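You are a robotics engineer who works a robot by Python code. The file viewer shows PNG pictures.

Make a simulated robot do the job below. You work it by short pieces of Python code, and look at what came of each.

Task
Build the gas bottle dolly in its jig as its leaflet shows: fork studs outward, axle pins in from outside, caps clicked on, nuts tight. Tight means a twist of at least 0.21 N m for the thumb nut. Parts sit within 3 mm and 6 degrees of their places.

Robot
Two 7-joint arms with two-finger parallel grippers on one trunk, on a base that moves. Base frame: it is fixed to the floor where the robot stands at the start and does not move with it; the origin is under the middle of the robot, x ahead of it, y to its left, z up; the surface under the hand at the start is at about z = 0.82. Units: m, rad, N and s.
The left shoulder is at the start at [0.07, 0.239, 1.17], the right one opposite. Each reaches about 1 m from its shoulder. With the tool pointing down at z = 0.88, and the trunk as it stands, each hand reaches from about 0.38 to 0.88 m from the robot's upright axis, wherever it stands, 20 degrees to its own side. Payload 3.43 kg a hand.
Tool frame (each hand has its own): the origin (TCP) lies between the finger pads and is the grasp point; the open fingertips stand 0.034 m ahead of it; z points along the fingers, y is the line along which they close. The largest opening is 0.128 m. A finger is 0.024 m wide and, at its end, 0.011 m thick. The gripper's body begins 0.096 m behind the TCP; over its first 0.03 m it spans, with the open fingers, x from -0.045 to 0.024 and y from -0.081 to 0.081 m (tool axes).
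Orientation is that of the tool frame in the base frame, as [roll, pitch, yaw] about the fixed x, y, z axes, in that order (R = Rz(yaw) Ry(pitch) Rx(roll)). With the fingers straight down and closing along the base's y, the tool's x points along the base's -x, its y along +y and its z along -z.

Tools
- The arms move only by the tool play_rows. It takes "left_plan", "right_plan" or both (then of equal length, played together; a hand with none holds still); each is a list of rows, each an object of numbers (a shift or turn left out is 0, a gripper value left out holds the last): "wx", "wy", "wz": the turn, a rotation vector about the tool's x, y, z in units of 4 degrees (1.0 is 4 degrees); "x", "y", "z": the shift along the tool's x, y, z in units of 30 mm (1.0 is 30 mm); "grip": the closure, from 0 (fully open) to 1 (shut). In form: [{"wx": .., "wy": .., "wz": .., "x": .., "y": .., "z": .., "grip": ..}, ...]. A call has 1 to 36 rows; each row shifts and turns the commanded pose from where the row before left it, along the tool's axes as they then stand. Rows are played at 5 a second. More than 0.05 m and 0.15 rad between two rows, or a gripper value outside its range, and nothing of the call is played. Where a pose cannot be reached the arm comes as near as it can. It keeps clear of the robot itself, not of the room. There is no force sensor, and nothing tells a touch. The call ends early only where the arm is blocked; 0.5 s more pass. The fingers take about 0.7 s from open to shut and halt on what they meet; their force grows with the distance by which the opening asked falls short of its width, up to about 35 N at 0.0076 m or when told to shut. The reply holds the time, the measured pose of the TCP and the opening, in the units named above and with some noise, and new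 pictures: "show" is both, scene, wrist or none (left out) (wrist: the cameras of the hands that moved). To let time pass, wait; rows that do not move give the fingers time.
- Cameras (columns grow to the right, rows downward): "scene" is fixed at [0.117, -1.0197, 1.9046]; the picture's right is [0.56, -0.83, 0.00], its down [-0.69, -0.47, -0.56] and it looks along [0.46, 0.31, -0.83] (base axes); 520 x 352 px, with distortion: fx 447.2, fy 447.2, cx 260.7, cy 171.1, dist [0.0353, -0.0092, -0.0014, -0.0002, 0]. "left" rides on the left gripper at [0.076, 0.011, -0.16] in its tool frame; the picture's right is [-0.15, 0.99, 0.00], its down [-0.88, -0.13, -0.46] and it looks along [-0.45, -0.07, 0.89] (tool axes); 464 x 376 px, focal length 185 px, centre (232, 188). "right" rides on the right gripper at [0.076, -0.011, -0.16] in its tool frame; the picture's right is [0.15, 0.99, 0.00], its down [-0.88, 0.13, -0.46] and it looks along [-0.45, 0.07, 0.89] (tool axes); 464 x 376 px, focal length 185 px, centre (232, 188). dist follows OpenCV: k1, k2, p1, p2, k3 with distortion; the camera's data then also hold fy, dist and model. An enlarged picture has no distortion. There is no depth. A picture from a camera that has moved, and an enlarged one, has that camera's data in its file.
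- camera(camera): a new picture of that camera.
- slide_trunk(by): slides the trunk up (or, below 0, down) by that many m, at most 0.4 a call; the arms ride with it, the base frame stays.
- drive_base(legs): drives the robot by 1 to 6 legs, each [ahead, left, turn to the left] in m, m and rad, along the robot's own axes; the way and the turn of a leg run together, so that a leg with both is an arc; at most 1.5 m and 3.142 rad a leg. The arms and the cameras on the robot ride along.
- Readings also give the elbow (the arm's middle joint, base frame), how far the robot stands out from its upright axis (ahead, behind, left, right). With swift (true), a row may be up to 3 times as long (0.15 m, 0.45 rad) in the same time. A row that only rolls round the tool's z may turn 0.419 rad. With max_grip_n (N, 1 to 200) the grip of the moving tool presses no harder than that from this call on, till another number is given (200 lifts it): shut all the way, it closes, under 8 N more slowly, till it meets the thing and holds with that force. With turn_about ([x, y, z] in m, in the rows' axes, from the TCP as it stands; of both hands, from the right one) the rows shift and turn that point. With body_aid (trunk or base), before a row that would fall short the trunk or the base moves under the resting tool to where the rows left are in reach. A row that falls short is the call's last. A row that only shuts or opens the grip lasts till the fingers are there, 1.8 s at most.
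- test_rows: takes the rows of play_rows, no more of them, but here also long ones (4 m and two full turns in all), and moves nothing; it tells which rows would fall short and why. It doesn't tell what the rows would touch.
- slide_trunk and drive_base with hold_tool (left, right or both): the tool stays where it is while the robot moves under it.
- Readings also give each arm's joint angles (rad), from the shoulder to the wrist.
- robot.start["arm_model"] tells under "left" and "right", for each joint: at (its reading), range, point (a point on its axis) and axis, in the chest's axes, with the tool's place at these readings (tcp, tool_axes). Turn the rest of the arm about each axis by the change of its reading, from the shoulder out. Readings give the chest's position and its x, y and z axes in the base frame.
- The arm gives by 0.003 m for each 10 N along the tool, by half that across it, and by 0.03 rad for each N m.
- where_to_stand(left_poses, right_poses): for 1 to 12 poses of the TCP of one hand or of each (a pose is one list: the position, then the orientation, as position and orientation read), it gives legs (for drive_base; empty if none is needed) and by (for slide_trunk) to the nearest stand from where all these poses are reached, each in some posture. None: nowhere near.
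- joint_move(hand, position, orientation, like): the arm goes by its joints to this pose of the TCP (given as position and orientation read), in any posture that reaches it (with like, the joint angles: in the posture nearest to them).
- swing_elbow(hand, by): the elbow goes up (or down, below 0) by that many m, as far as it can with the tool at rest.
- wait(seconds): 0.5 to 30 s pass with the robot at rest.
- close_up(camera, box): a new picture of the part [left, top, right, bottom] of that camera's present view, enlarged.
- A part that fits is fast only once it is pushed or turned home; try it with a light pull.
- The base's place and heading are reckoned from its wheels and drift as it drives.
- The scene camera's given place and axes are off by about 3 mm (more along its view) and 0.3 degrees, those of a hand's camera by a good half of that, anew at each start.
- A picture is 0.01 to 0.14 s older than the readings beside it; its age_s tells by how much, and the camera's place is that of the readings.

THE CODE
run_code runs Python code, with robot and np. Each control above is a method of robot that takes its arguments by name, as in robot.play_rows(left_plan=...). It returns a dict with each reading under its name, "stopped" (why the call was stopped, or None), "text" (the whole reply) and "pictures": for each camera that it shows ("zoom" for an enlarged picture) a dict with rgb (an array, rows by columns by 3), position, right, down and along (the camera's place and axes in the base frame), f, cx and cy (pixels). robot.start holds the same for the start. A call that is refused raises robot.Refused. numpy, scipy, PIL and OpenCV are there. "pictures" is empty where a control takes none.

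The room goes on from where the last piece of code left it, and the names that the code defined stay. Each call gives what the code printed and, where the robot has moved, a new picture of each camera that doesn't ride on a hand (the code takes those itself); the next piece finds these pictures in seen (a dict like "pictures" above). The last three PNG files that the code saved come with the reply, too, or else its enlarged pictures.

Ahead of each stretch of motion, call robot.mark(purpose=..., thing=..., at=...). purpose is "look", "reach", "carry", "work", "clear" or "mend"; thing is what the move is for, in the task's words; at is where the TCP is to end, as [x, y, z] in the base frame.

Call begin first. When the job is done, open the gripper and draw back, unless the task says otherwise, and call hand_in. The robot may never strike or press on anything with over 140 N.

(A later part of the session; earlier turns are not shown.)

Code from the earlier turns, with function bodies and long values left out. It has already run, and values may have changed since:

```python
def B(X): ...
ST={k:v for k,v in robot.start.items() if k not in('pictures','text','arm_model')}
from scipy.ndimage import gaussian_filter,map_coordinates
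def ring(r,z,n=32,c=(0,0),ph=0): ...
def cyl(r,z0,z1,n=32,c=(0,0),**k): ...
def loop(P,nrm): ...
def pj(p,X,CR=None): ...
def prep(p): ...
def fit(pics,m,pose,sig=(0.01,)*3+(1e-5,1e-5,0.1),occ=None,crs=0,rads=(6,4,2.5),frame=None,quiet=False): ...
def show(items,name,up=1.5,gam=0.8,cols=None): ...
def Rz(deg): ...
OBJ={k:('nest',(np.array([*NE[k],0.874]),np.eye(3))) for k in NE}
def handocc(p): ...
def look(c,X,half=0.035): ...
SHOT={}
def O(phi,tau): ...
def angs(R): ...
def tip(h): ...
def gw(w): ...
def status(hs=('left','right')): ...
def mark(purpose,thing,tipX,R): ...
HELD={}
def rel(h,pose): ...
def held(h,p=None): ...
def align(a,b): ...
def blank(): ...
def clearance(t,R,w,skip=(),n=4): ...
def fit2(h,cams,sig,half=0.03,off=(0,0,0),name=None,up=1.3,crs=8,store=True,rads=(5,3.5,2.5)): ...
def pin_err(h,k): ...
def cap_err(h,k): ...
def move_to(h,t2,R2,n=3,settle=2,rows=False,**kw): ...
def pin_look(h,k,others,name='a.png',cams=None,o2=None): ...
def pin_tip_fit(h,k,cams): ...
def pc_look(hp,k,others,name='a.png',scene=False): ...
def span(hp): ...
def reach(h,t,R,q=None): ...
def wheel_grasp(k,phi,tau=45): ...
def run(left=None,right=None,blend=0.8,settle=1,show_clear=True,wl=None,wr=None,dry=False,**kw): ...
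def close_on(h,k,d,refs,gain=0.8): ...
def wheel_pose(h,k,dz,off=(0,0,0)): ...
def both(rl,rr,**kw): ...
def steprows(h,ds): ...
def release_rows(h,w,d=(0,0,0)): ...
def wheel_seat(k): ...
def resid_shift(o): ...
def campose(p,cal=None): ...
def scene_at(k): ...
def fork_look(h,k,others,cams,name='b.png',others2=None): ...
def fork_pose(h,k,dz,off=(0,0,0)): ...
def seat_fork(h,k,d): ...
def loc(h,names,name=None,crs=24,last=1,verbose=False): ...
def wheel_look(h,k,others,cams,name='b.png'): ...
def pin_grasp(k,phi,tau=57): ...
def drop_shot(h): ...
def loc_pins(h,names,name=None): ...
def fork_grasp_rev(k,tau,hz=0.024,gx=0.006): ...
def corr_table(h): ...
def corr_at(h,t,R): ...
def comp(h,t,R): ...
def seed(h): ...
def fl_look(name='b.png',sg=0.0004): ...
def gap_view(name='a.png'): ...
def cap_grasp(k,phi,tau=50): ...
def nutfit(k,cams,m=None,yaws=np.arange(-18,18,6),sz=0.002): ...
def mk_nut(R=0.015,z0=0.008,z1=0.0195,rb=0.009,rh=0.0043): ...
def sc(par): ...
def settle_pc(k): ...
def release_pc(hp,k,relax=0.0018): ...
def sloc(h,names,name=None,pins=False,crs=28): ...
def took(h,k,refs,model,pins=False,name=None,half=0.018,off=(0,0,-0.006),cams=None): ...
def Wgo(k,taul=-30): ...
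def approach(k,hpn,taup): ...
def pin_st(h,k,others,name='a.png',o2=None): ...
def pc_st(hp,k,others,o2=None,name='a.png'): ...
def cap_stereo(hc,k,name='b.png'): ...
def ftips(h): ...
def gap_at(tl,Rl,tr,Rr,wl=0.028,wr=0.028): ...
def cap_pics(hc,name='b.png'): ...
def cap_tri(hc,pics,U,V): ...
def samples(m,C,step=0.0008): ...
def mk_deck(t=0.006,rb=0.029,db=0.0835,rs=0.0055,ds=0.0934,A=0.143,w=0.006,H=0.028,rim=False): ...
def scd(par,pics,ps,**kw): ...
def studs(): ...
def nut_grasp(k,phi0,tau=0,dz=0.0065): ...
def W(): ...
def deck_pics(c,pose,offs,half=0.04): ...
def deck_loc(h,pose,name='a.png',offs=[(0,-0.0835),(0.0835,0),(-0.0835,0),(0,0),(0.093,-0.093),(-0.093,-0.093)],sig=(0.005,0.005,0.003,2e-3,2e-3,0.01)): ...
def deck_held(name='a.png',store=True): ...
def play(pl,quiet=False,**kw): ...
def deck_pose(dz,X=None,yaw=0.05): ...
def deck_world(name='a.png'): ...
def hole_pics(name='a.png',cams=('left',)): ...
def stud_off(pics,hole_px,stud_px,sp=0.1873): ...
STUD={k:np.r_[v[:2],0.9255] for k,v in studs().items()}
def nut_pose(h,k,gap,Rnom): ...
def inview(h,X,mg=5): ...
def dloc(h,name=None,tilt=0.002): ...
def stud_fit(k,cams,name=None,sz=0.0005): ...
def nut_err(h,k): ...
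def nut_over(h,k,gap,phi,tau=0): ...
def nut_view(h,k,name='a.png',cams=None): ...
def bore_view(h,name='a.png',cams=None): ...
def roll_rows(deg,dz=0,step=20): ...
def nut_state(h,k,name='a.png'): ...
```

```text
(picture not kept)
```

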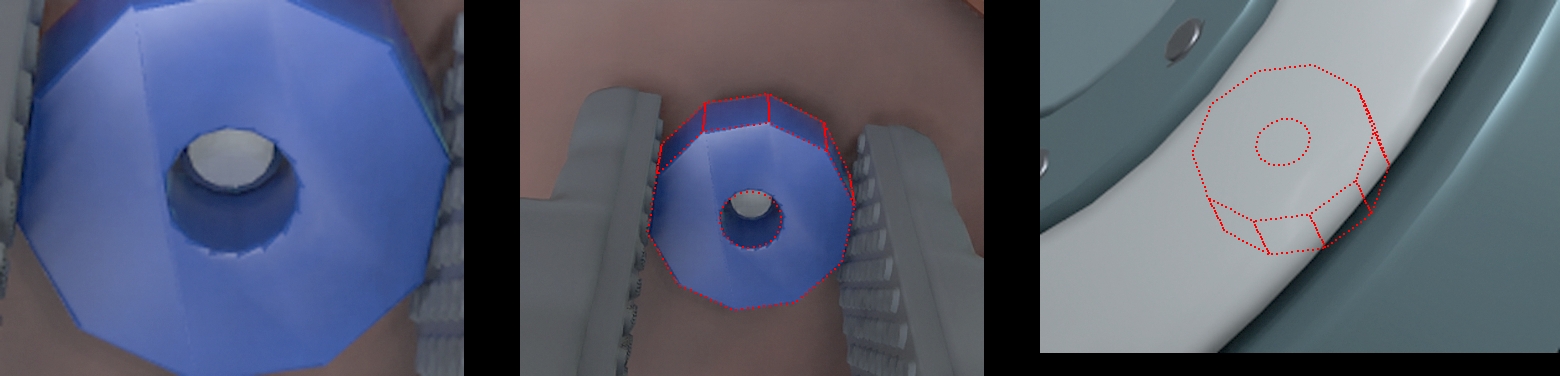

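```python
def regrip_rows(back=288,up=2.0,w=0.039):
    return [dict(z=-up*1e-3/0.03),dict(grip=gw(w))]+roll_rows(-back,0,step=23.9)+[{},dict(grip=1.0)]
play({'right_plan':regrip_rows(288,1.5)},quiet=True,max_grip_n=20)
k_,m_,(x_,R_)=HELD['right'];e=nut_state('right','NR');status(['right'])
```

```text
dloc right [41] med 0.64 deck seen off by [-0.88  0.3   0.07] shot [2.2 0.4 0.1 0.  0.1 0.1]
  fit n [208] med px 0.88
  held n1 shift(tool,mm) [-1.16  0.12 -0.34] turn(tool,deg) [ 0.16  0.35 -0.74]
  nut in hand [-0.96  0.62  6.06] slip deg -0.5
nut bottom - stud tip [ -0.57   0.54 -14.86] tilt [1.16 1.25] yaw 47.3 hand [47.84 -0.23  0.01] open 0.0278 j7 -2.18
  z reading 0.9521
right tip [ 0.5425 -0.2963  0.9185] [47.84 -0.23  0.01] open 0.0278 q [ 1.74  0.   -1.68  1.92 -1.45  1.42 -2.18] elb [ 0.58 -0.63  1.24]
at 345 s; pictures: scene, z.png, a.png
```

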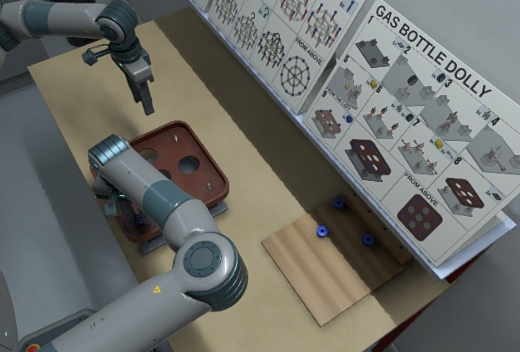

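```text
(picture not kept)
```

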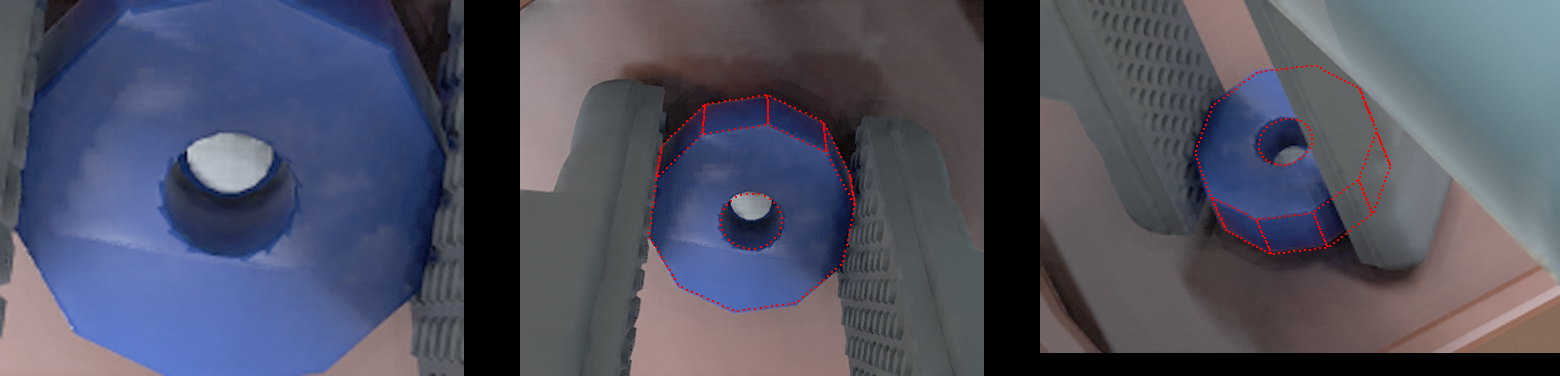

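```python
play({'right_plan':roll_rows(100,1.0)+[{}]},quiet=True)
e=nut_state('right','NR')
```

```text
dloc right [146, 114, 137, 108, 54] med 0.62 deck seen off by [-1.46  2.47  0.68] shot [ 2.3 -1.2 -0.4 -1.1 -1.9 -1.2]
  fit n [200] med px 0.78
  held n1 shift(tool,mm) [ 0.06  0.05 -0.21] turn(tool,deg) [ 0.14  0.21 -0.13]
  nut in hand [-0.91  0.67  5.86] slip deg -0.4
nut bottom - stud tip [  0.96  -1.18 -16.13] tilt [ 1.11 -1.53] yaw -52.9 hand [-52.53  -0.2    0.17] open 0.0277 j7 -0.44
  z reading 0.9507
at 346 s; pictures: scene, z.png, a.png
```

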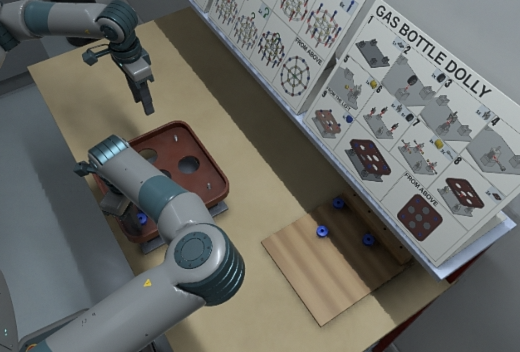

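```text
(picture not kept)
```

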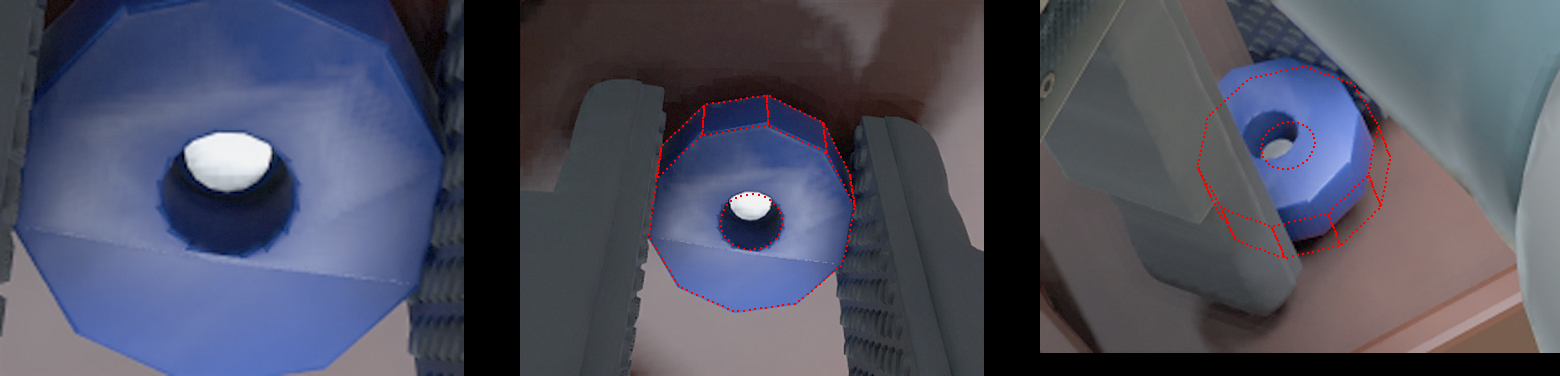

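```python
def nut_state(h,k,name='a.png'):
    dloc(h,name=None);k_,m_,(x,Rr)=HELD[h];a=np.arctan2(Rr[1,0],-Rr[0,0]);R0=np.diag([-1.,1,-1])@Rz(np.degrees(a)) if False else None
    R0=align(Rr[:,2],np.array([0,0,-1.]))@Rr;HELD[h]=(k_,m_,(x+(Rr-R0)@[0,0,0.015],R0))
    fit2(h,[h],(0.0007,0.0004,0.0002,0.001,0.001,0.1),half=0.024,off=(0,0,0.012),crs=0,rads=(10,6,4,2.5))
    x,Rr=HELD[h][2];print('  nut in hand',np.round(x*1e3,2),'slip deg %.1f'%np.degrees(np.arctan2(Rr[1,0],-Rr[0,0])))
    e=nut_err(h,k);print('  z reading',ST[h+'_position'][2]);bore_view(h,name);return e
play({'right_plan':roll_rows(70,0.3,step=18)+[{}]},quiet=True)
e=nut_state('right','NR')
```

```text
dloc right [96, 151, 138] med 0.68 deck seen off by [-0.73 -0.04  1.27] shot [ 2.2  0.8 -1.  -0.3 -0.4  1.8]
  fit n [167] med px 0.75
  held n1 shift(tool,mm) [ 0.48 -0.17  0.  ] turn(tool,deg) [-0.    0.   -2.65]
  nut in hand [-0.87  0.53  5.87] slip deg 2.3
nut bottom - stud tip [ -1.59  -2.17 -17.22] tilt [0.1  0.15] yaw -120.1 hand [-122.31    0.18   -0.01] open 0.0273 j7 0.76
  z reading 0.9502
at 348 s; pictures: scene, z.png, a.png
```

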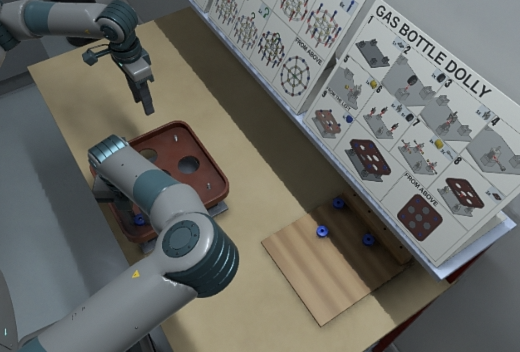

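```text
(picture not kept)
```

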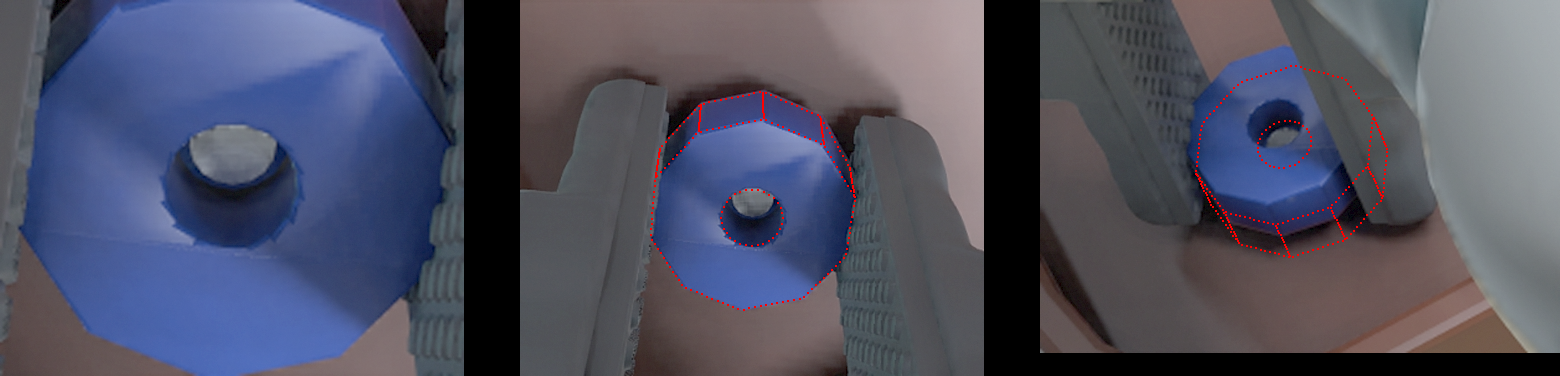

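```python
play({'right_plan':roll_rows(15,0,step=5)+[{}]},quiet=True)
e=nut_state('right','NR')
```

```text
dloc right [111, 147, 139] med 0.57 deck seen off by [-0.22  1.79  1.32] shot [ 1.7 -1.  -1.1 -0.1 -0.3 -0.1]
  fit n [155] med px 0.80
  held n1 shift(tool,mm) [-0.03  0.08 -0.04] turn(tool,deg) [-0.    0.    0.34]
  nut in hand [-0.9   0.61  5.83] slip deg 1.9
nut bottom - stud tip [ -2.1   -2.05 -17.12] tilt [0.25 0.13] yaw -135.4 hand [-137.27    0.27   -0.08] open 0.0273 j7 1.01
  z reading 0.9516
at 349 s; pictures: scene, z.png, a.png
```

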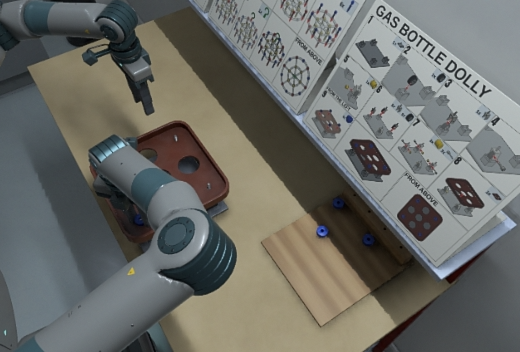

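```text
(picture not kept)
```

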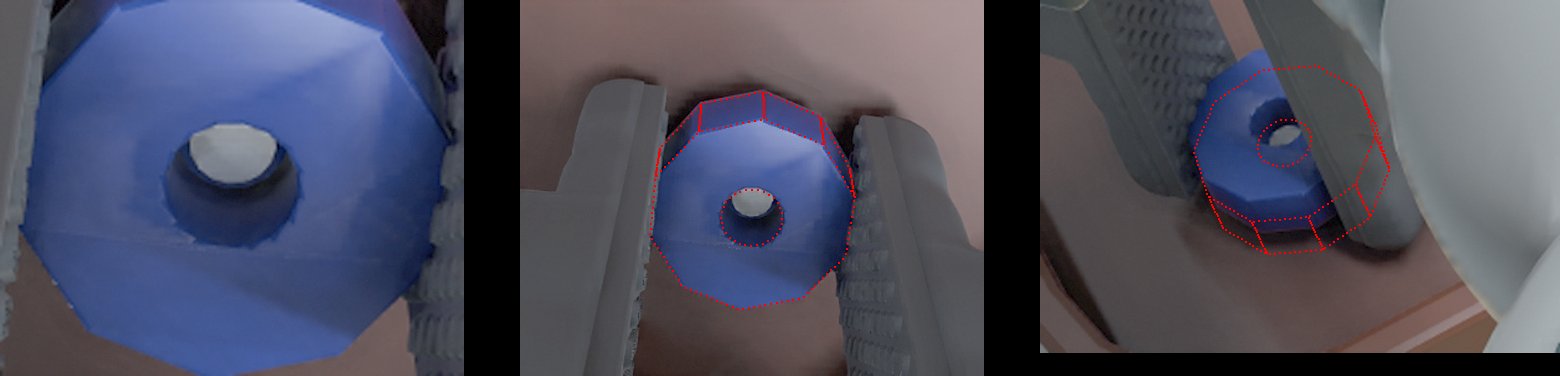

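```python
play({'right_plan':roll_rows(45,0,step=12)+[{}]},quiet=True)
e=nut_state('right','NR')
```

```text
dloc right [126, 131, 125, 171] med 0.65 deck seen off by [0.1  0.16 0.76] shot [ 1.5  0.3 -0.7  0.8 -0.9  1.1]
  fit n [180] med px 0.93
  held n1 shift(tool,mm) [ 0.12 -0.01 -0.04] turn(tool,deg) [-0.    0.   -0.21]
  nut in hand [-0.77  0.6   5.78] slip deg 2.1
nut bottom - stud tip [ -2.9   -0.5  -16.97] tilt [ 0.15 -0.03] yaw 179.8 hand [177.7    0.15  -0.03] open 0.0273 j7 1.78
  z reading 0.9514
at 350 s; pictures: scene, z.png, a.png
```

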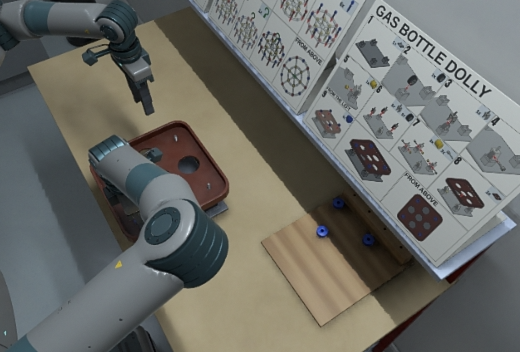

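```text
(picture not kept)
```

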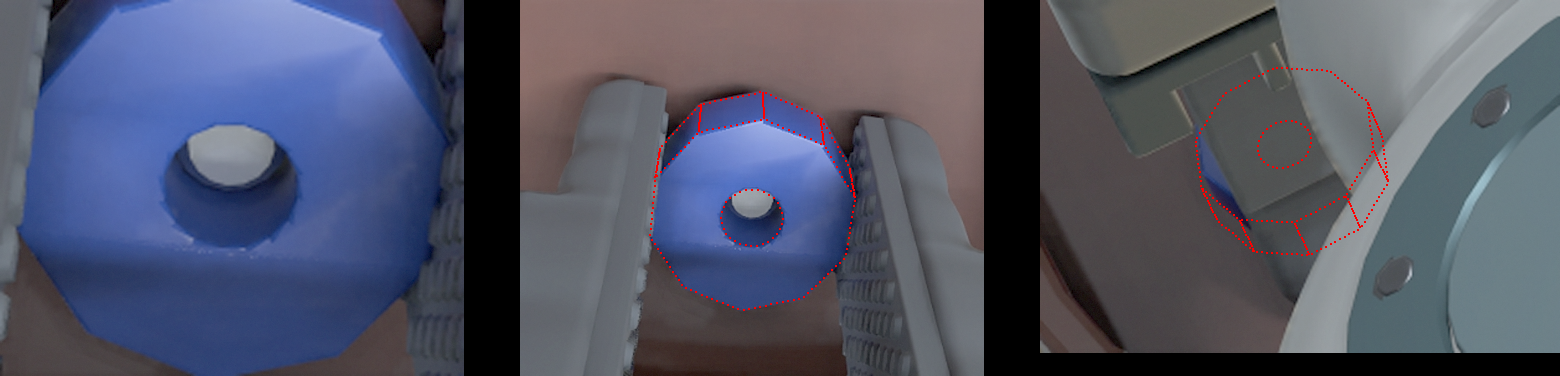

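```python
def gauge(h,name='a.png',pose=None):
    X,R=pose or held(h);top=X+R@[0,0,0.0193];p=look(h,top,0.0075);p2=look(h,top,0.019)
    mt=dict(pr=[cyl(0.0148,0.0076,0.0193,10)],ln=loop(ring(0.0044,0.0194,32),(0,0,1)))
    ps,ob=fit([p2],mt,(X,R),sig=(0.002,0.002,0.004,1e-4,1e-4,0.05),occ=lambda q:handocc(q),frame=tip(h)[1],quiet=True,rads=(6,4,2.5,2))
    top=ps[0]+ps[1]@[0,0,0.0193];C,_=campose(p);n=ps[1][:,2];res=[]
    prep(p) if 'g' not in p else None
    a=np.linspace(0,2*np.pi,72,endpoint=False);circ=np.c_[np.cos(a),np.sin(a),0*a]@ps[1].T
    im=p['rgb'].astype(float)[:,:,:2].mean(2);im=gaussian_filter(im,1.0)
    def sc(d,r,sh=np.zeros(3)):
        P=top-n*d+sh;Q=P+circ*r;hit=Q+(C-Q)*(d/((C-Q)@n))[:,None];k=np.linalg.norm(hit-top,axis=1)<0.0039
        if k.sum()<8:return -1e9
        A=pj(p,(P+circ*(r-0.00015))[k]);Bq=pj(p,(P+circ*(r+0.00015))[k])
        return (map_coordinates(im,A[:,::-1].T,order=1)-map_coordinates(im,Bq[:,::-1].T,order=1)).sum()
    Rt=tip(h)[1];best=max((sc(d,0.0029,Rt[:,1]*y),d,y) for d in np.arange(0.001,0.012,0.00005) for y in np.arange(-4,4.1,1)*1e-4)
    _,d,y=best;x=rel(h,ps)[0]
    print('  gauge: stud tip %.2f mm under the nut top (side %.1f); nut in hand'%(d*1e3,y*1e3),np.round(x*1e3,2))
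    if name:
        ms=dict(pr=[],ln=loop(ring(0.0029,0,32),(0,0,1)));show([(p,[(mt,ps),(ms,(top-n*d+Rt[:,1]*y,ps[1]))]),(p2,[(mt,ps)])],name,up=1.2,gam=0.6)
    else:blank()
    return d,ps
d,ps=gauge('right')
```

```text
gauge: stud tip 6.85 mm under the nut top (side 0.0); nut in hand [-0.28  0.45  4.73]
at 350 s; pictures: a.png
```

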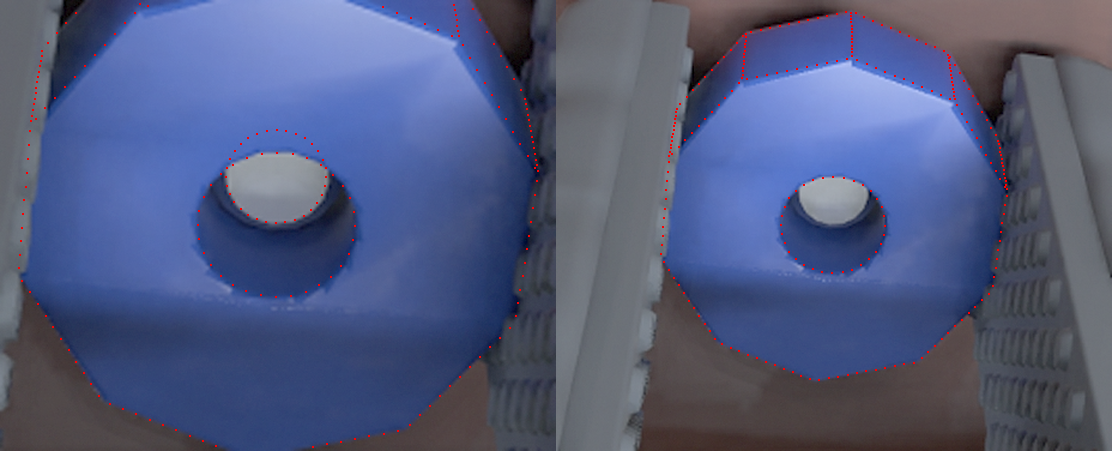

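```python
play({'right_plan':roll_rows(50,0.1,step=17)+[{}]},quiet=True)
d,ps=gauge('right',name=None);print(ST['right_joint angles'][6],ST['right_opening'])
k_,m_,_=HELD['right'];HELD['right']=(k_,m_,rel('right',ps));x,Rr=HELD['right'][2];print('slip',np.degrees(np.arctan2(Rr[1,0],-Rr[0,0])))
```

```text
gauge: stud tip 6.65 mm under the nut top (side 0.0); nut in hand [-0.37  0.46  4.94]
2.606 0.0273
slip 2.9649043467742993
at 351 s; pictures: scene, z.png
```

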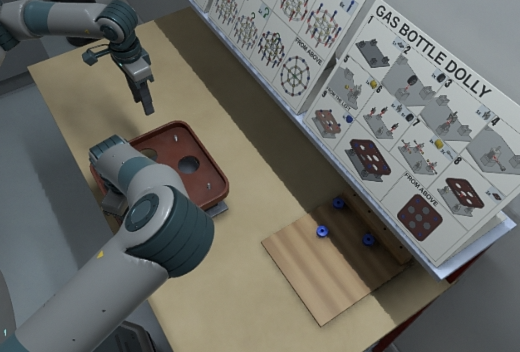

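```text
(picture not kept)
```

```python
def slip(h):
    Rr=HELD[h][2][1];return np.degrees(np.arctan2(Rr[1,0],-Rr[0,0]))
def set_slip0(h):
    k_,m_,(x,Rr)=HELD[h];HELD[h]=(k_,m_,(x,np.diag([-1.,1,-1])))
def chk(h,name='a.png'):
    d,ps=gauge(h,name=name);k_,m_,_=HELD[h];HELD[h]=(k_,m_,rel(h,ps));print('  slip %.1f'%slip(h),'open',ST[h+'_opening'],'j7 %.2f'%ST[h+'_joint angles'][6],'hand',angs(tip(h)[1]));return d
play({'right_plan':regrip_rows(290.5,1.2)},quiet=True,max_grip_n=20)
set_slip0('right');k_,m_,(x,Rr)=HELD['right'];HELD['right']=(k_,m_,(np.array([0,0.00045,0.0061]),Rr));d=chk('right',None)
if abs(slip('right'))<6:
    play({'right_plan':roll_rows(300,1.1,step=23.9)+[{}]},quiet=True);d=chk('right')
```

```text
gauge: stud tip 6.50 mm under the nut top (side 0.0); nut in hand [0.23 0.49 4.16]
  slip 0.3 open 0.029 j7 -2.37 hand [58.33 -0.36 -0.  ]
  gauge: stud tip 5.65 mm under the nut top (side 0.0); nut in hand [0.03 0.47 4.59]
  slip 0.4 open 0.029 j7 2.77 hand [117.93   0.22   0.22]
at 359 s; pictures: scene, z.png, a.png
```

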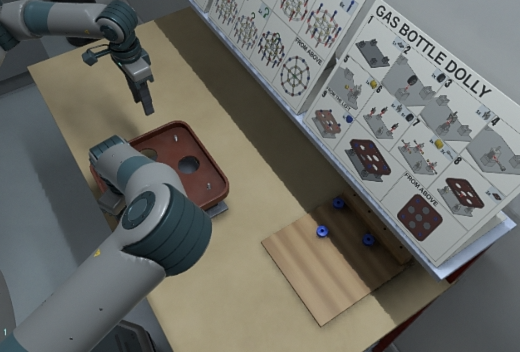

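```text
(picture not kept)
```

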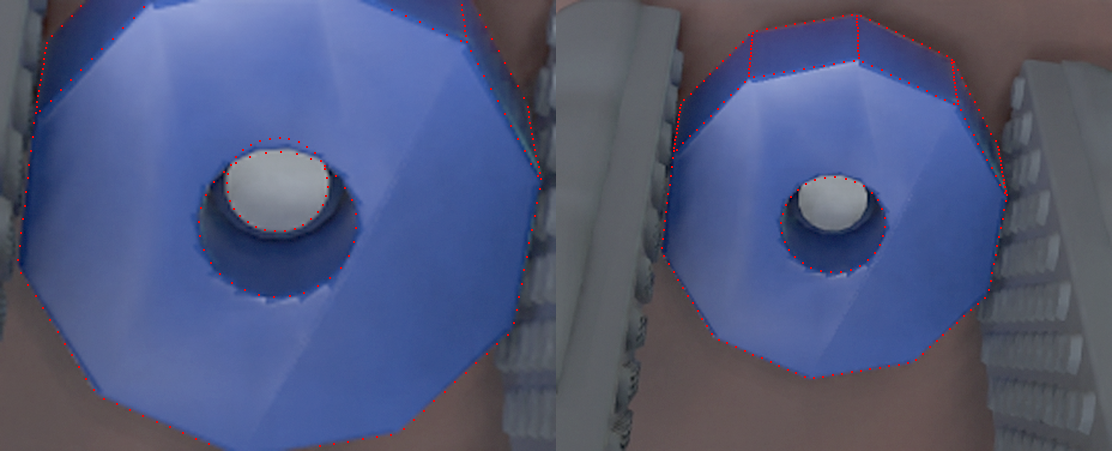

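```python
def screw(h,pieces,pitch=1.25,stop=4.0):
    s0=slip(h);tot=0
    for a in pieces:
        play({h+'_plan':roll_rows(a,pitch*a/360,step=22)+[{}]},quiet=True);tot+=a
        y0=ST[h+'_opening'];d=chk(h,'a.png')
        s=(slip(h)-s0+18)%36-18;print('  turned',tot,'slip change %.1f'%s)
        if abs(s)>stop:break
play({'right_plan':regrip_rows(324,0.5)},quiet=True,max_grip_n=20)
set_slip0('right');d=chk('right',None)
screw('right',[130,32,32,32])
```

```text
gauge: stud tip 5.40 mm under the nut top (side 0.0); nut in hand [-1.1   0.48  5.49]
  slip 0.1 open 0.0286 j7 -2.78 hand [82.18 -0.29  0.24]
  gauge: stud tip 4.85 mm under the nut top (side -0.1); nut in hand [-0.94  0.43  5.1 ]
  slip 0.2 open 0.0286 j7 -0.52 hand [-47.68  -0.21  -0.04]
  turned 130 slip change 0.0
  gauge: stud tip 4.85 mm under the nut top (side -0.1); nut in hand [-1.04  0.46  5.34]
  slip -0.1 open 0.0286 j7 0.04 hand [-79.98   0.02  -0.16]
  turned 162 slip change -0.3
  gauge: stud tip 4.70 mm under the nut top (side 0.0); nut in hand [-1.15  0.39  5.65]
  slip -0.3 open 0.0286 j7 0.58 hand [-111.73    0.19   -0.16]
  turned 194 slip change -0.4
  gauge: stud tip 4.75 mm under the nut top (side -0.1); nut in hand [-0.86  0.42  4.89]
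  slip -0.2 open 0.0286 j7 1.13 hand [-143.78    0.23   -0.06]
  turned 226 slip change -0.4
at 369 s; pictures: scene, z.png, a.png
```

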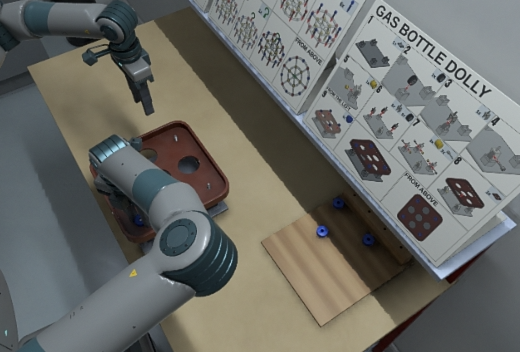

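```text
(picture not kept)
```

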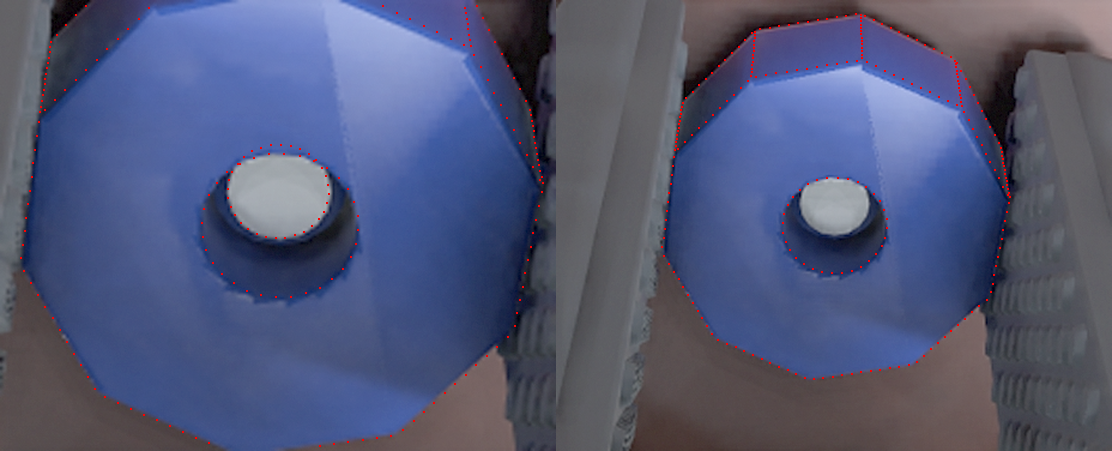

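```python
screw('right',[48,48])
```

```text
gauge: stud tip 4.65 mm under the nut top (side 0.0); nut in hand [-1.15  0.44  5.5 ]
  slip -0.5 open 0.0285 j7 1.95 hand [168.16   0.     0.02]
  turned 48 slip change -0.3
  gauge: stud tip 4.40 mm under the nut top (side 0.0); nut in hand [-1.45  0.47  6.23]
  slip 0.2 open 0.0285 j7 2.76 hand [119.99   0.02   0.1 ]
  turned 96 slip change 0.4
at 371 s; pictures: scene, a.png
```

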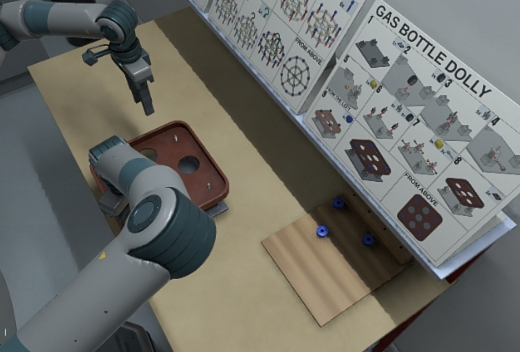

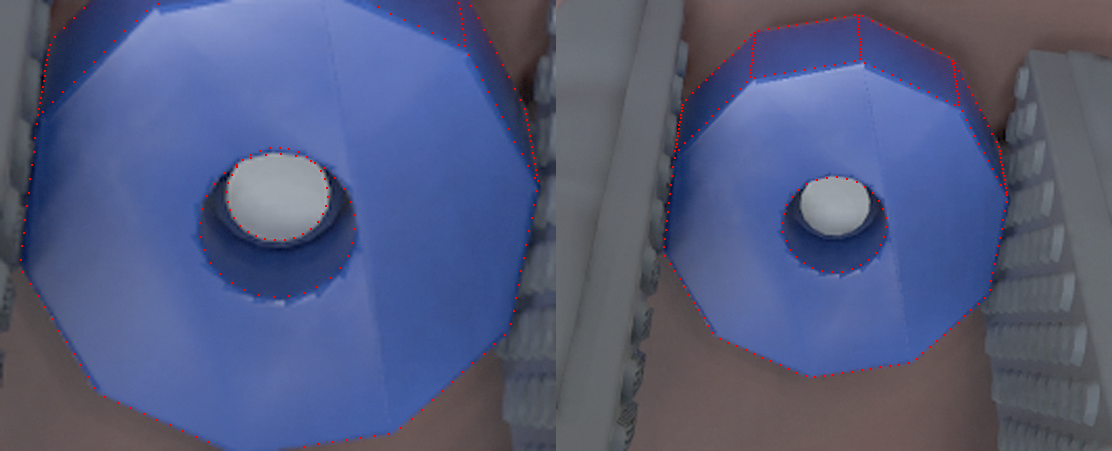

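```python
play({'right_plan':regrip_rows(324,0.3)},quiet=True,max_grip_n=20)
set_slip0('right');d=chk('right',None)
screw('right',[50,50,50,50,50],stop=3.5)
```

```text
gauge: stud tip 4.50 mm under the nut top (side -0.2); nut in hand [-1.57  0.72  4.88]
  slip -0.5 open 0.0276 j7 -2.81 hand [84.31 -0.35  0.35]
  gauge: stud tip 4.05 mm under the nut top (side -0.1); nut in hand [-1.11  0.5   4.29]
  slip -1.4 open 0.0273 j7 -1.94 hand [34.16 -0.13  0.04]
  turned 50 slip change -0.9
  gauge: stud tip 3.80 mm under the nut top (side -0.1); nut in hand [-1.24  0.6   4.69]
  slip -3.0 open 0.0271 j7 -1.07 hand [-15.92  -0.23   0.05]
  turned 100 slip change -2.5
  gauge: stud tip 3.80 mm under the nut top (side -0.1); nut in hand [-0.94  0.51  3.93]
  slip -2.6 open 0.0271 j7 -0.21 hand [-65.94  -0.13  -0.15]
  turned 150 slip change -2.1
  gauge: stud tip 3.55 mm under the nut top (side -0.1); nut in hand [-0.93  0.47  4.09]
  slip -2.3 open 0.0271 j7 0.65 hand [-115.72    0.11    0.01]
  turned 200 slip change -1.7
  gauge: stud tip 3.50 mm under the nut top (side -0.1); nut in hand [-0.47  0.55  4.94]
  slip -0.4 open 0.0278 j7 1.50 hand [-165.58    0.25   -0.1 ]
  turned 250 slip change 0.2
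at 382 s; pictures: scene, z.png, a.png
```

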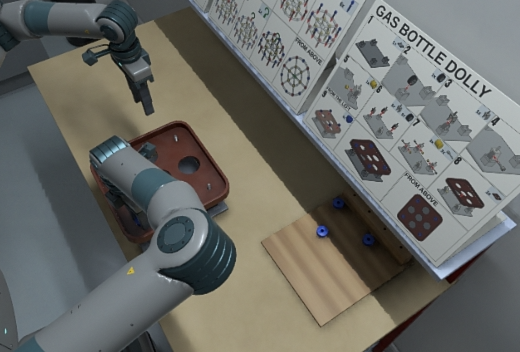

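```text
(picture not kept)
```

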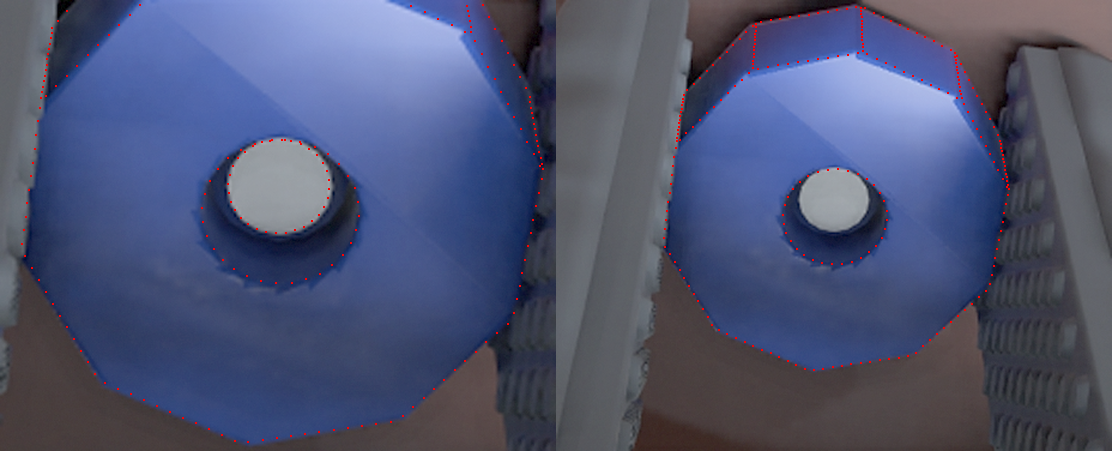

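```python
screw('right',[10,10,10],stop=6)
```

```text
gauge: stud tip 8.05 mm under the nut top (side 0.4); nut in hand [1.1  0.19 2.08]
  slip -1.1 open 0.0291 j7 1.68 hand [-175.52    0.31    0.02]
  turned 10 slip change -0.8
  gauge: stud tip 5.15 mm under the nut top (side 0.3); nut in hand [1.59 0.05 2.15]
  slip -1.7 open 0.0295 j7 1.84 hand [174.38   0.38   0.11]
  turned 20 slip change -1.4
  gauge: stud tip 3.70 mm under the nut top (side 0.0); nut in hand [1.03 0.41 4.01]
  slip -2.0 open 0.0284 j7 2.02 hand [163.93   0.39   0.14]
  turned 30 slip change -1.6
at 385 s; pictures: scene, a.png
```

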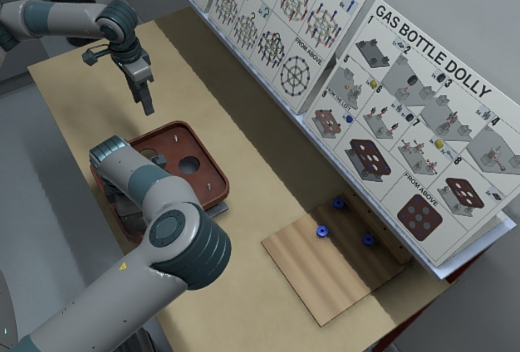

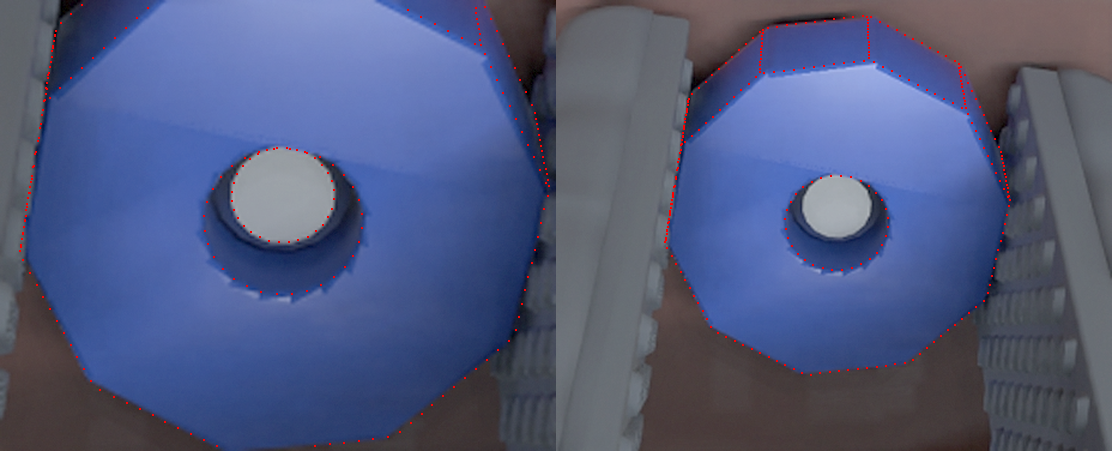

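```python
def gauge(h,name='a.png',pose=None,yaws=(-12,0,12)):
    X,R=pose or held(h);top=X+R@[0,0,0.0193];p=look(h,top,0.0075);p2=look(h,top,0.02)
    mt=dict(pr=[cyl(0.0148,0.0076,0.0193,10)],ln=loop(ring(0.0044,0.0194,32),(0,0,1)));best=None;Rt=tip(h)[1]
    for y in yaws:
        ps,ob=fit([p2],mt,(X,R@Rz(y)),sig=(0.002,0.002,0.0015,1e-4,1e-4,0.2),occ=lambda q:handocc(q),frame=Rt,quiet=True,crs=12,rads=(10,6,4,2.5,2))
        _,P,Q,N=ob[0];r=((pj(p2,P@ps[1].T+ps[0])-Q)*N).sum(1);s=np.exp(-(r/1.0)**2).sum()
        if best is None or s>best[0]:best=(s,ps)
    s,ps=best;top=ps[0]+ps[1]@[0,0,0.0193];C,_=campose(p);n=ps[1][:,2]
    a=np.linspace(0,2*np.pi,72,endpoint=False);circ=np.c_[np.cos(a),np.sin(a),0*a]@ps[1].T
    im=gaussian_filter(p['rgb'].astype(float)[:,:,:2].mean(2),1.0)
    def sc(d,r,sh):
        P=top-n*d+sh;Q=P+circ*r;hit=Q+(C-Q)*(d/((C-Q)@n))[:,None];k=np.linalg.norm(hit-top,axis=1)<0.0039
        if k.sum()<8:return -1e9
        A=pj(p,(P+circ*(r-0.00015))[k]);Bq=pj(p,(P+circ*(r+0.00015))[k])
        return (map_coordinates(im,A[:,::-1].T,order=1)-map_coordinates(im,Bq[:,::-1].T,order=1)).sum()
    _,d,y=max((sc(d,0.0029,Rt[:,1]*y),d,y) for d in np.arange(0.001,0.012,0.00005) for y in np.arange(-4,4.1,1)*1e-4)
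    print('  gauge: tip %.2f mm under top; fit %.0f; in hand'%(d*1e3,s),np.round(rel(h,ps)[0]*1e3,2),'nut yaw mod 36: %.1f'%(np.degrees(np.arctan2(ps[1][1,0],ps[1][0,0]))%36))
    if name:
        ms=dict(pr=[],ln=loop(ring(0.0029,0,32),(0,0,1)));show([(p,[(mt,ps),(ms,(top-n*d+Rt[:,1]*y,ps[1]))]),(p2,[(mt,ps)])],name,up=1.2,gam=0.6)
    else:blank()
    return d,ps
d=chk('right');dloc('right',name='b.png');print(angs(tip('right')[1]),ST['right_orientation'],ST['right_joint angles'])
```

```text
gauge: tip 3.65 mm under top; fit 132; in hand [0.89 0.5  4.3 ] nut yaw mod 36: 15.7
  slip -4.3 open 0.0284 j7 2.02 hand [163.93   0.39   0.14]
  dloc right [133, 121, 126, 159] med 0.65 deck seen off by [-0.22 -1.37  0.68] shot [ 2.2  2.1 -0.4 -0.4 -0.7  4.2]
[164.15   0.37   0.16] [3.138, 0.006, -0.685] [1.939, -0.04, -1.894, 1.915, -1.309, 1.143, 2.023]
at 385 s; pictures: a.png, b.png
```

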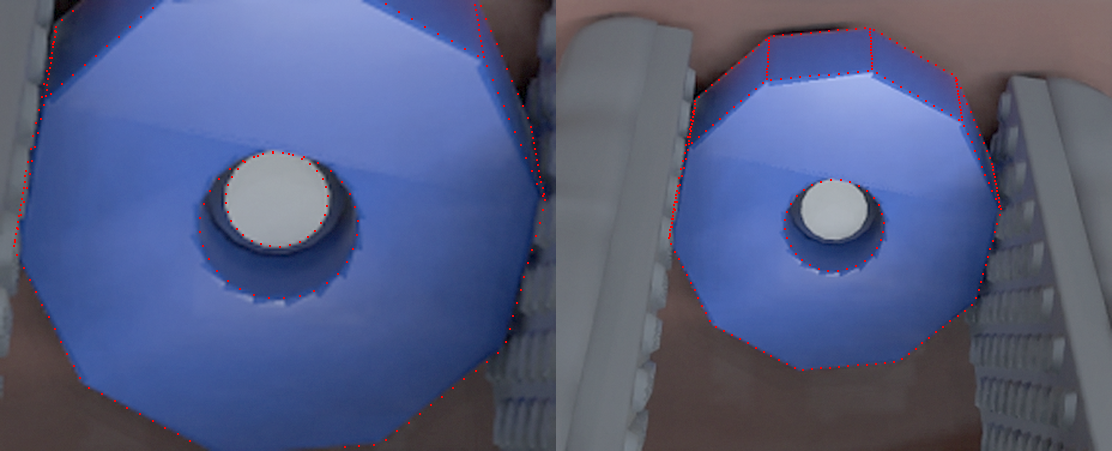

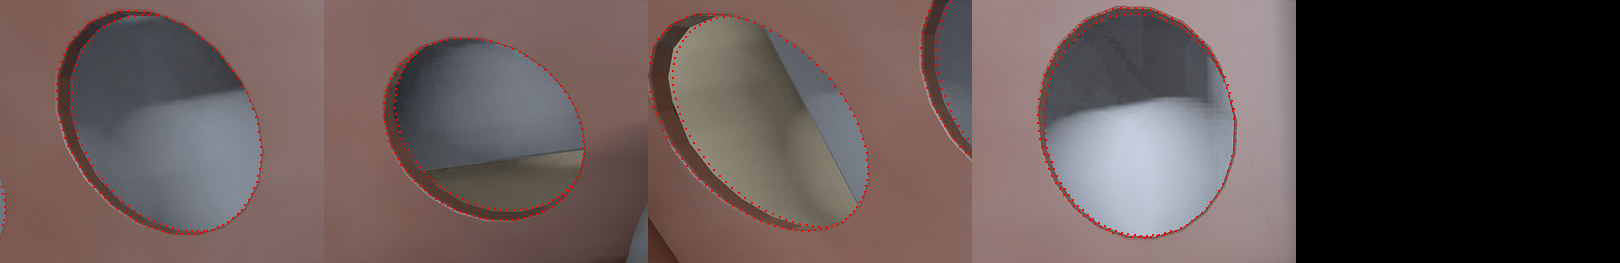

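```python
def yawread(h):
    ys=[]
    for i in range(6):
        ys.append(angs(tip(h)[1])[0])
    return np.round(ys,2)
SHOT.pop(('right',ST['clock']),None);print(yawread('right'))
play({'right_plan':[dict(grip=1.0)]+roll_rows(18,0,step=6)},quiet=True,max_grip_n=200)
print('cmd',164.31-18,yawread('right'),ST['right_opening'],ST['right_joint angles']);d=chk('right')
```

```text
[163.93 163.93 163.93 163.93 163.93 163.93]
cmd 146.31 [147.25 147.25 147.25 147.25 147.25 147.25] 0.0265 [1.963, -0.051, -1.916, 1.915, -1.292, 1.114, 2.307]
  gauge: tip 3.60 mm under top; fit 95; in hand [0.82 0.46 4.82] nut yaw mod 36: 9.4
  slip 6.1 open 0.0265 j7 2.31 hand [147.25   0.22   0.36]
at 386 s; pictures: scene, a.png
```

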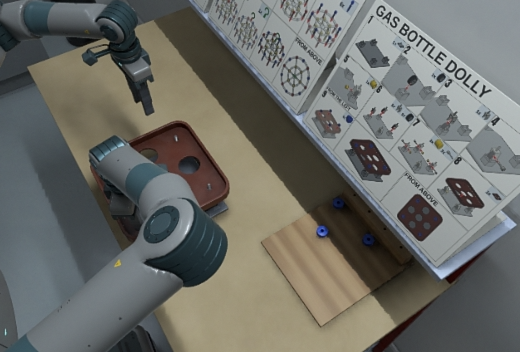

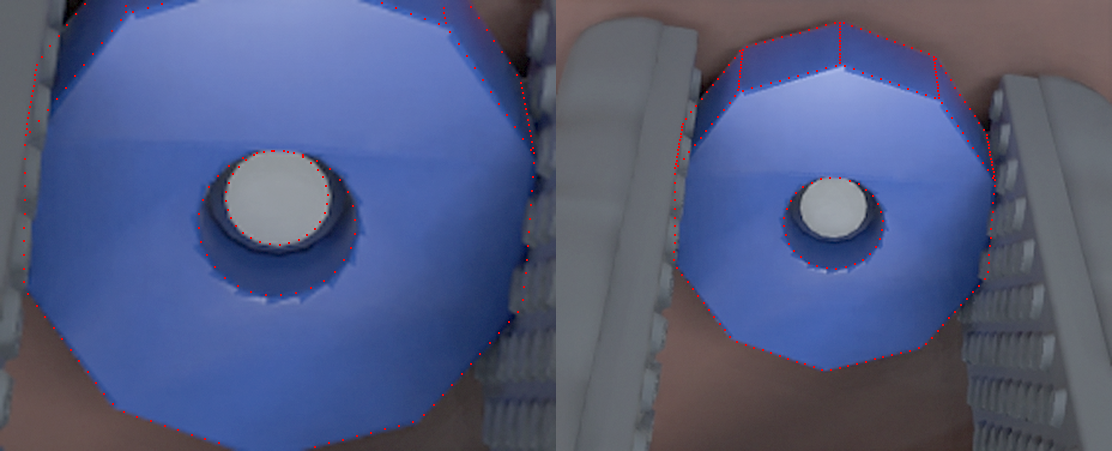

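```python
print('settled yaw',angs(tip('right')[1]))
NUTH=HELD.pop('right');OBJ['NNR']=('nut',(np.r_[STUD['NR'][:2],0.9114],Rz(9.4)))
def nut_tgrasp(k,phi,tau,dz=0.004):
    Rg=O(phi,tau);return OBJ[k][1][0]+[0,0,0.0138]+Rg[:,2]*dz,Rg
for h,k,phis,q in(('right','n3',(0,12,25),[1.47,0.62,-1.84,1.45,-2.25,0.48,-2.32]),('left','n4',(-20,-30,-40),[1.47,0.07,-1.86,0.92,-2.54,0.59,-1.83]),('left','n2',(-25,-40),[1.47,0.07,-1.86,0.92,-2.54,0.59,-1.83])):
    for tau in ((36,42,48) if k!='n2' else (22,28,34)):
        for phi in phis:
            g,R=nut_tgrasp(k,phi,tau);print(h,k,phi,tau,clearance(g,R,0.046,skip=(k,),n=3),'up',clearance(g+[-0.01,0,0.03],R,0.029,skip=(k,),n=1),reach(h,g,R,q=q))
for a,b in((-30,25),(-40,25),(-30,12)):print(a,b,gap_at(*nut_tgrasp('n4',a,45),*nut_tgrasp('n3',b,45),0.046,0.046))
```

```text
settled yaw [147.25   0.22   0.36]
right n3 0 36 [(23.6, 'rack', 0), (36.9, 'shelf', 8), (41.8, 'n2', 1)] up [(18.9, 'rack', 0)] (np.float64(0.0), array([ 1.51,  0.32, -1.8 ,  0.96, -1.91,  0.82, -2.38]))
right n3 12 36 [(17.5, 'rack', 2), (24.1, 'shelf', 8), (41.0, 'n2', 1)] up [(13.8, 'rack', 2)] (np.float64(0.1), array([ 1.48,  0.35, -1.74,  0.93, -1.75,  0.76, -2.75]))
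right n3 25 36 [(10.4, 'rack', 3), (10.4, 'shelf', 8), (52.7, 'n2', 1)] up [(3.9, 'shelf', 8)] (np.float64(73.2), array([ 1.42,  0.36, -1.57,  0.83, -1.6 ,  0.81, -2.97]))
right n3 0 42 [(25.0, 'rack', 0), (36.9, 'n2', 1), (63.4, 'shelf', 5)] up [(21.3, 'rack', 0)] (np.float64(0.0), array([ 1.5 ,  0.36, -1.82,  1.08, -2.1 ,  0.76, -2.19]))
right n3 12 42 [(18.1, 'rack', 2), (41.0, 'n2', 1), (47.1, 'shelf', 8)] up [(15.8, 'rack', 2)] (np.float64(0.1), array([ 1.5 ,  0.4 , -1.84,  1.05, -1.87,  0.61, -2.56]))
right n3 25 42 [(11.8, 'rack', 3), (30.0, 'shelf', 8), (52.7, 'n2', 1)] up [(12.3, 'rack', 2)] (np.float64(50.6), array([ 1.41,  0.43, -1.63,  0.95, -1.62,  0.65, -2.97]))
right n3 0 48 [(26.1, 'rack', 0), (32.4, 'n2', 1), (68.5, 'n4', 1)] up [(24.1, 'rack', 0)] (np.float64(0.0), array([ 1.46,  0.4 , -1.8 ,  1.17, -2.33,  0.73, -2.01]))
right n3 12 48 [(18.3, 'rack', 2), (41.0, 'n2', 1), (64.6, 'n4', 1)] up [(17.8, 'rack', 2)] (np.float64(0.0), array([ 1.49,  0.44, -1.87,  1.14, -2.09,  0.52, -2.34]))
right n3 25 48 [(12.3, 'rack', 2), (52.7, 'n2', 1), (52.9, 'shelf', 8)] up [(13.6, 'rack', 2)] (np.float64(25.9), array([ 1.42,  0.47, -1.72,  1.03, -1.64,  0.48, -2.97]))
left n4 -20 36 [(5.2, 'rack', 0), (13.9, 'shelf', 8), (27.6, 'n2', 3)] up [(7.0, 'shelf', 8)] (np.float64(0.1), array([ 1.48, -0.01, -1.79,  0.73, -1.85,  0.83, -2.48]))
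left n4 -30 36 [(1.8, 'rack', 0), (2.0, 'shelf', 8), (24.5, 'n2', 3)] up [(-2.7, 'shelf', 8)] (np.float64(0.2), array([ 1.46,  0.03, -1.72,  0.72, -1.75,  0.79, -2.77]))
left n4 -40 36 [(-11.1, 'shelf', 8), (-0.9, 'rack', 0), (31.1, 'n2', 3)] up [(-14.4, 'shelf', 8)] (np.float64(43.5), array([ 1.43,  0.04, -1.62,  0.65, -1.63,  0.8 , -2.97]))
left n4 -20 42 [(5.5, 'rack', 0), (24.2, 'n2', 3), (35.0, 'shelf', 8)] up [(14.7, 'rack', 0)] (np.float64(0.0), array([ 1.49,  0.05, -1.85,  0.89, -2.02,  0.74, -2.26]))
left n4 -30 42 [(2.4, 'rack', 0), (22.0, 'shelf', 8), (23.3, 'n2', 3)] up [(11.4, 'rack', 0)] (np.float64(0.1), array([ 1.49,  0.09, -1.84,  0.88, -1.85,  0.65, -2.56]))
left n4 -40 42 [(-1.0, 'rack', 0), (9.8, 'shelf', 8), (31.1, 'n2', 3)] up [(0.9, 'shelf', 8)] (np.float64(0.7), array([ 1.44,  0.12, -1.71,  0.82, -1.68,  0.64, -2.97]))
left n4 -20 48 [(5.9, 'rack', 0), (20.4, 'n2', 3), (32.8, 'deck', 6)] up [(16.8, 'rack', 0)] (np.float64(0.0), array([ 1.48,  0.1 , -1.87,  0.99, -2.25,  0.69, -2.03]))
left n4 -30 48 [(3.1, 'rack', 0), (23.3, 'n2', 3), (36.7, 'deck', 6)] up [(13.1, 'rack', 0)] (np.float64(0.0), array([ 1.49,  0.14, -1.89,  0.99, -2.07,  0.54, -2.31]))
left n4 -40 48 [(-0.2, 'rack', 0), (27.5, 'shelf', 8), (31.1, 'n2', 3)] up [(8.9, 'rack', 0)] (np.float64(0.2), array([ 1.46,  0.17, -1.84,  0.93, -1.75,  0.46, -2.8 ]))
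left n2 -25 22 [(22.4, 'shelf', 8), (33.1, 'n4', 0), (57.7, 'rack', 1)] up [(21.3, 'shelf', 8)] (np.float64(0.1), array([ 1.51, -0.06, -1.73,  0.8 , -1.71,  1.09, -2.56]))
left n2 -40 22 [(7.8, 'shelf', 8), (31.7, 'n4', 1), (52.3, 'rack', 0)] up [(9.0, 'shelf', 8)] (np.float64(0.2), array([ 1.49, -0.03, -1.66,  0.78, -1.66,  1.08, -2.9 ]))
left n2 -25 28 [(31.6, 'n4', 0), (40.8, 'shelf', 8), (55.0, 'rack', 0)] up [(38.4, 'shelf', 8)] (np.float64(0.1), array([ 1.53,  0.01, -1.78,  0.98, -1.83,  0.99, -2.39]))
left n2 -40 28 [(23.1, 'shelf', 8), (33.1, 'n4', 1), (50.0, 'rack', 0)] up [(21.9, 'shelf', 8)] (np.float64(0.1), array([ 1.5 ,  0.05, -1.72,  0.96, -1.72,  0.95, -2.76]))
left n2 -25 34 [(30.3, 'n4', 0), (54.4, 'rack', 0), (59.0, 'shelf', 8)] up [(48.6, 'n4', 0)] (np.float64(0.0), array([ 1.53,  0.06, -1.83,  1.11, -1.97,  0.91, -2.22]))
left n2 -40 34 [(34.8, 'n4', 1), (38.4, 'shelf', 8), (50.5, 'rack', 0)] up [(37.2, 'shelf', 8)] (np.float64(0.1), array([ 1.53,  0.11, -1.82,  1.09, -1.79,  0.79, -2.62]))
-30 25 35
-40 25 39
-30 12 16
at 386 s; pictures: none, as the robot has not moved
```

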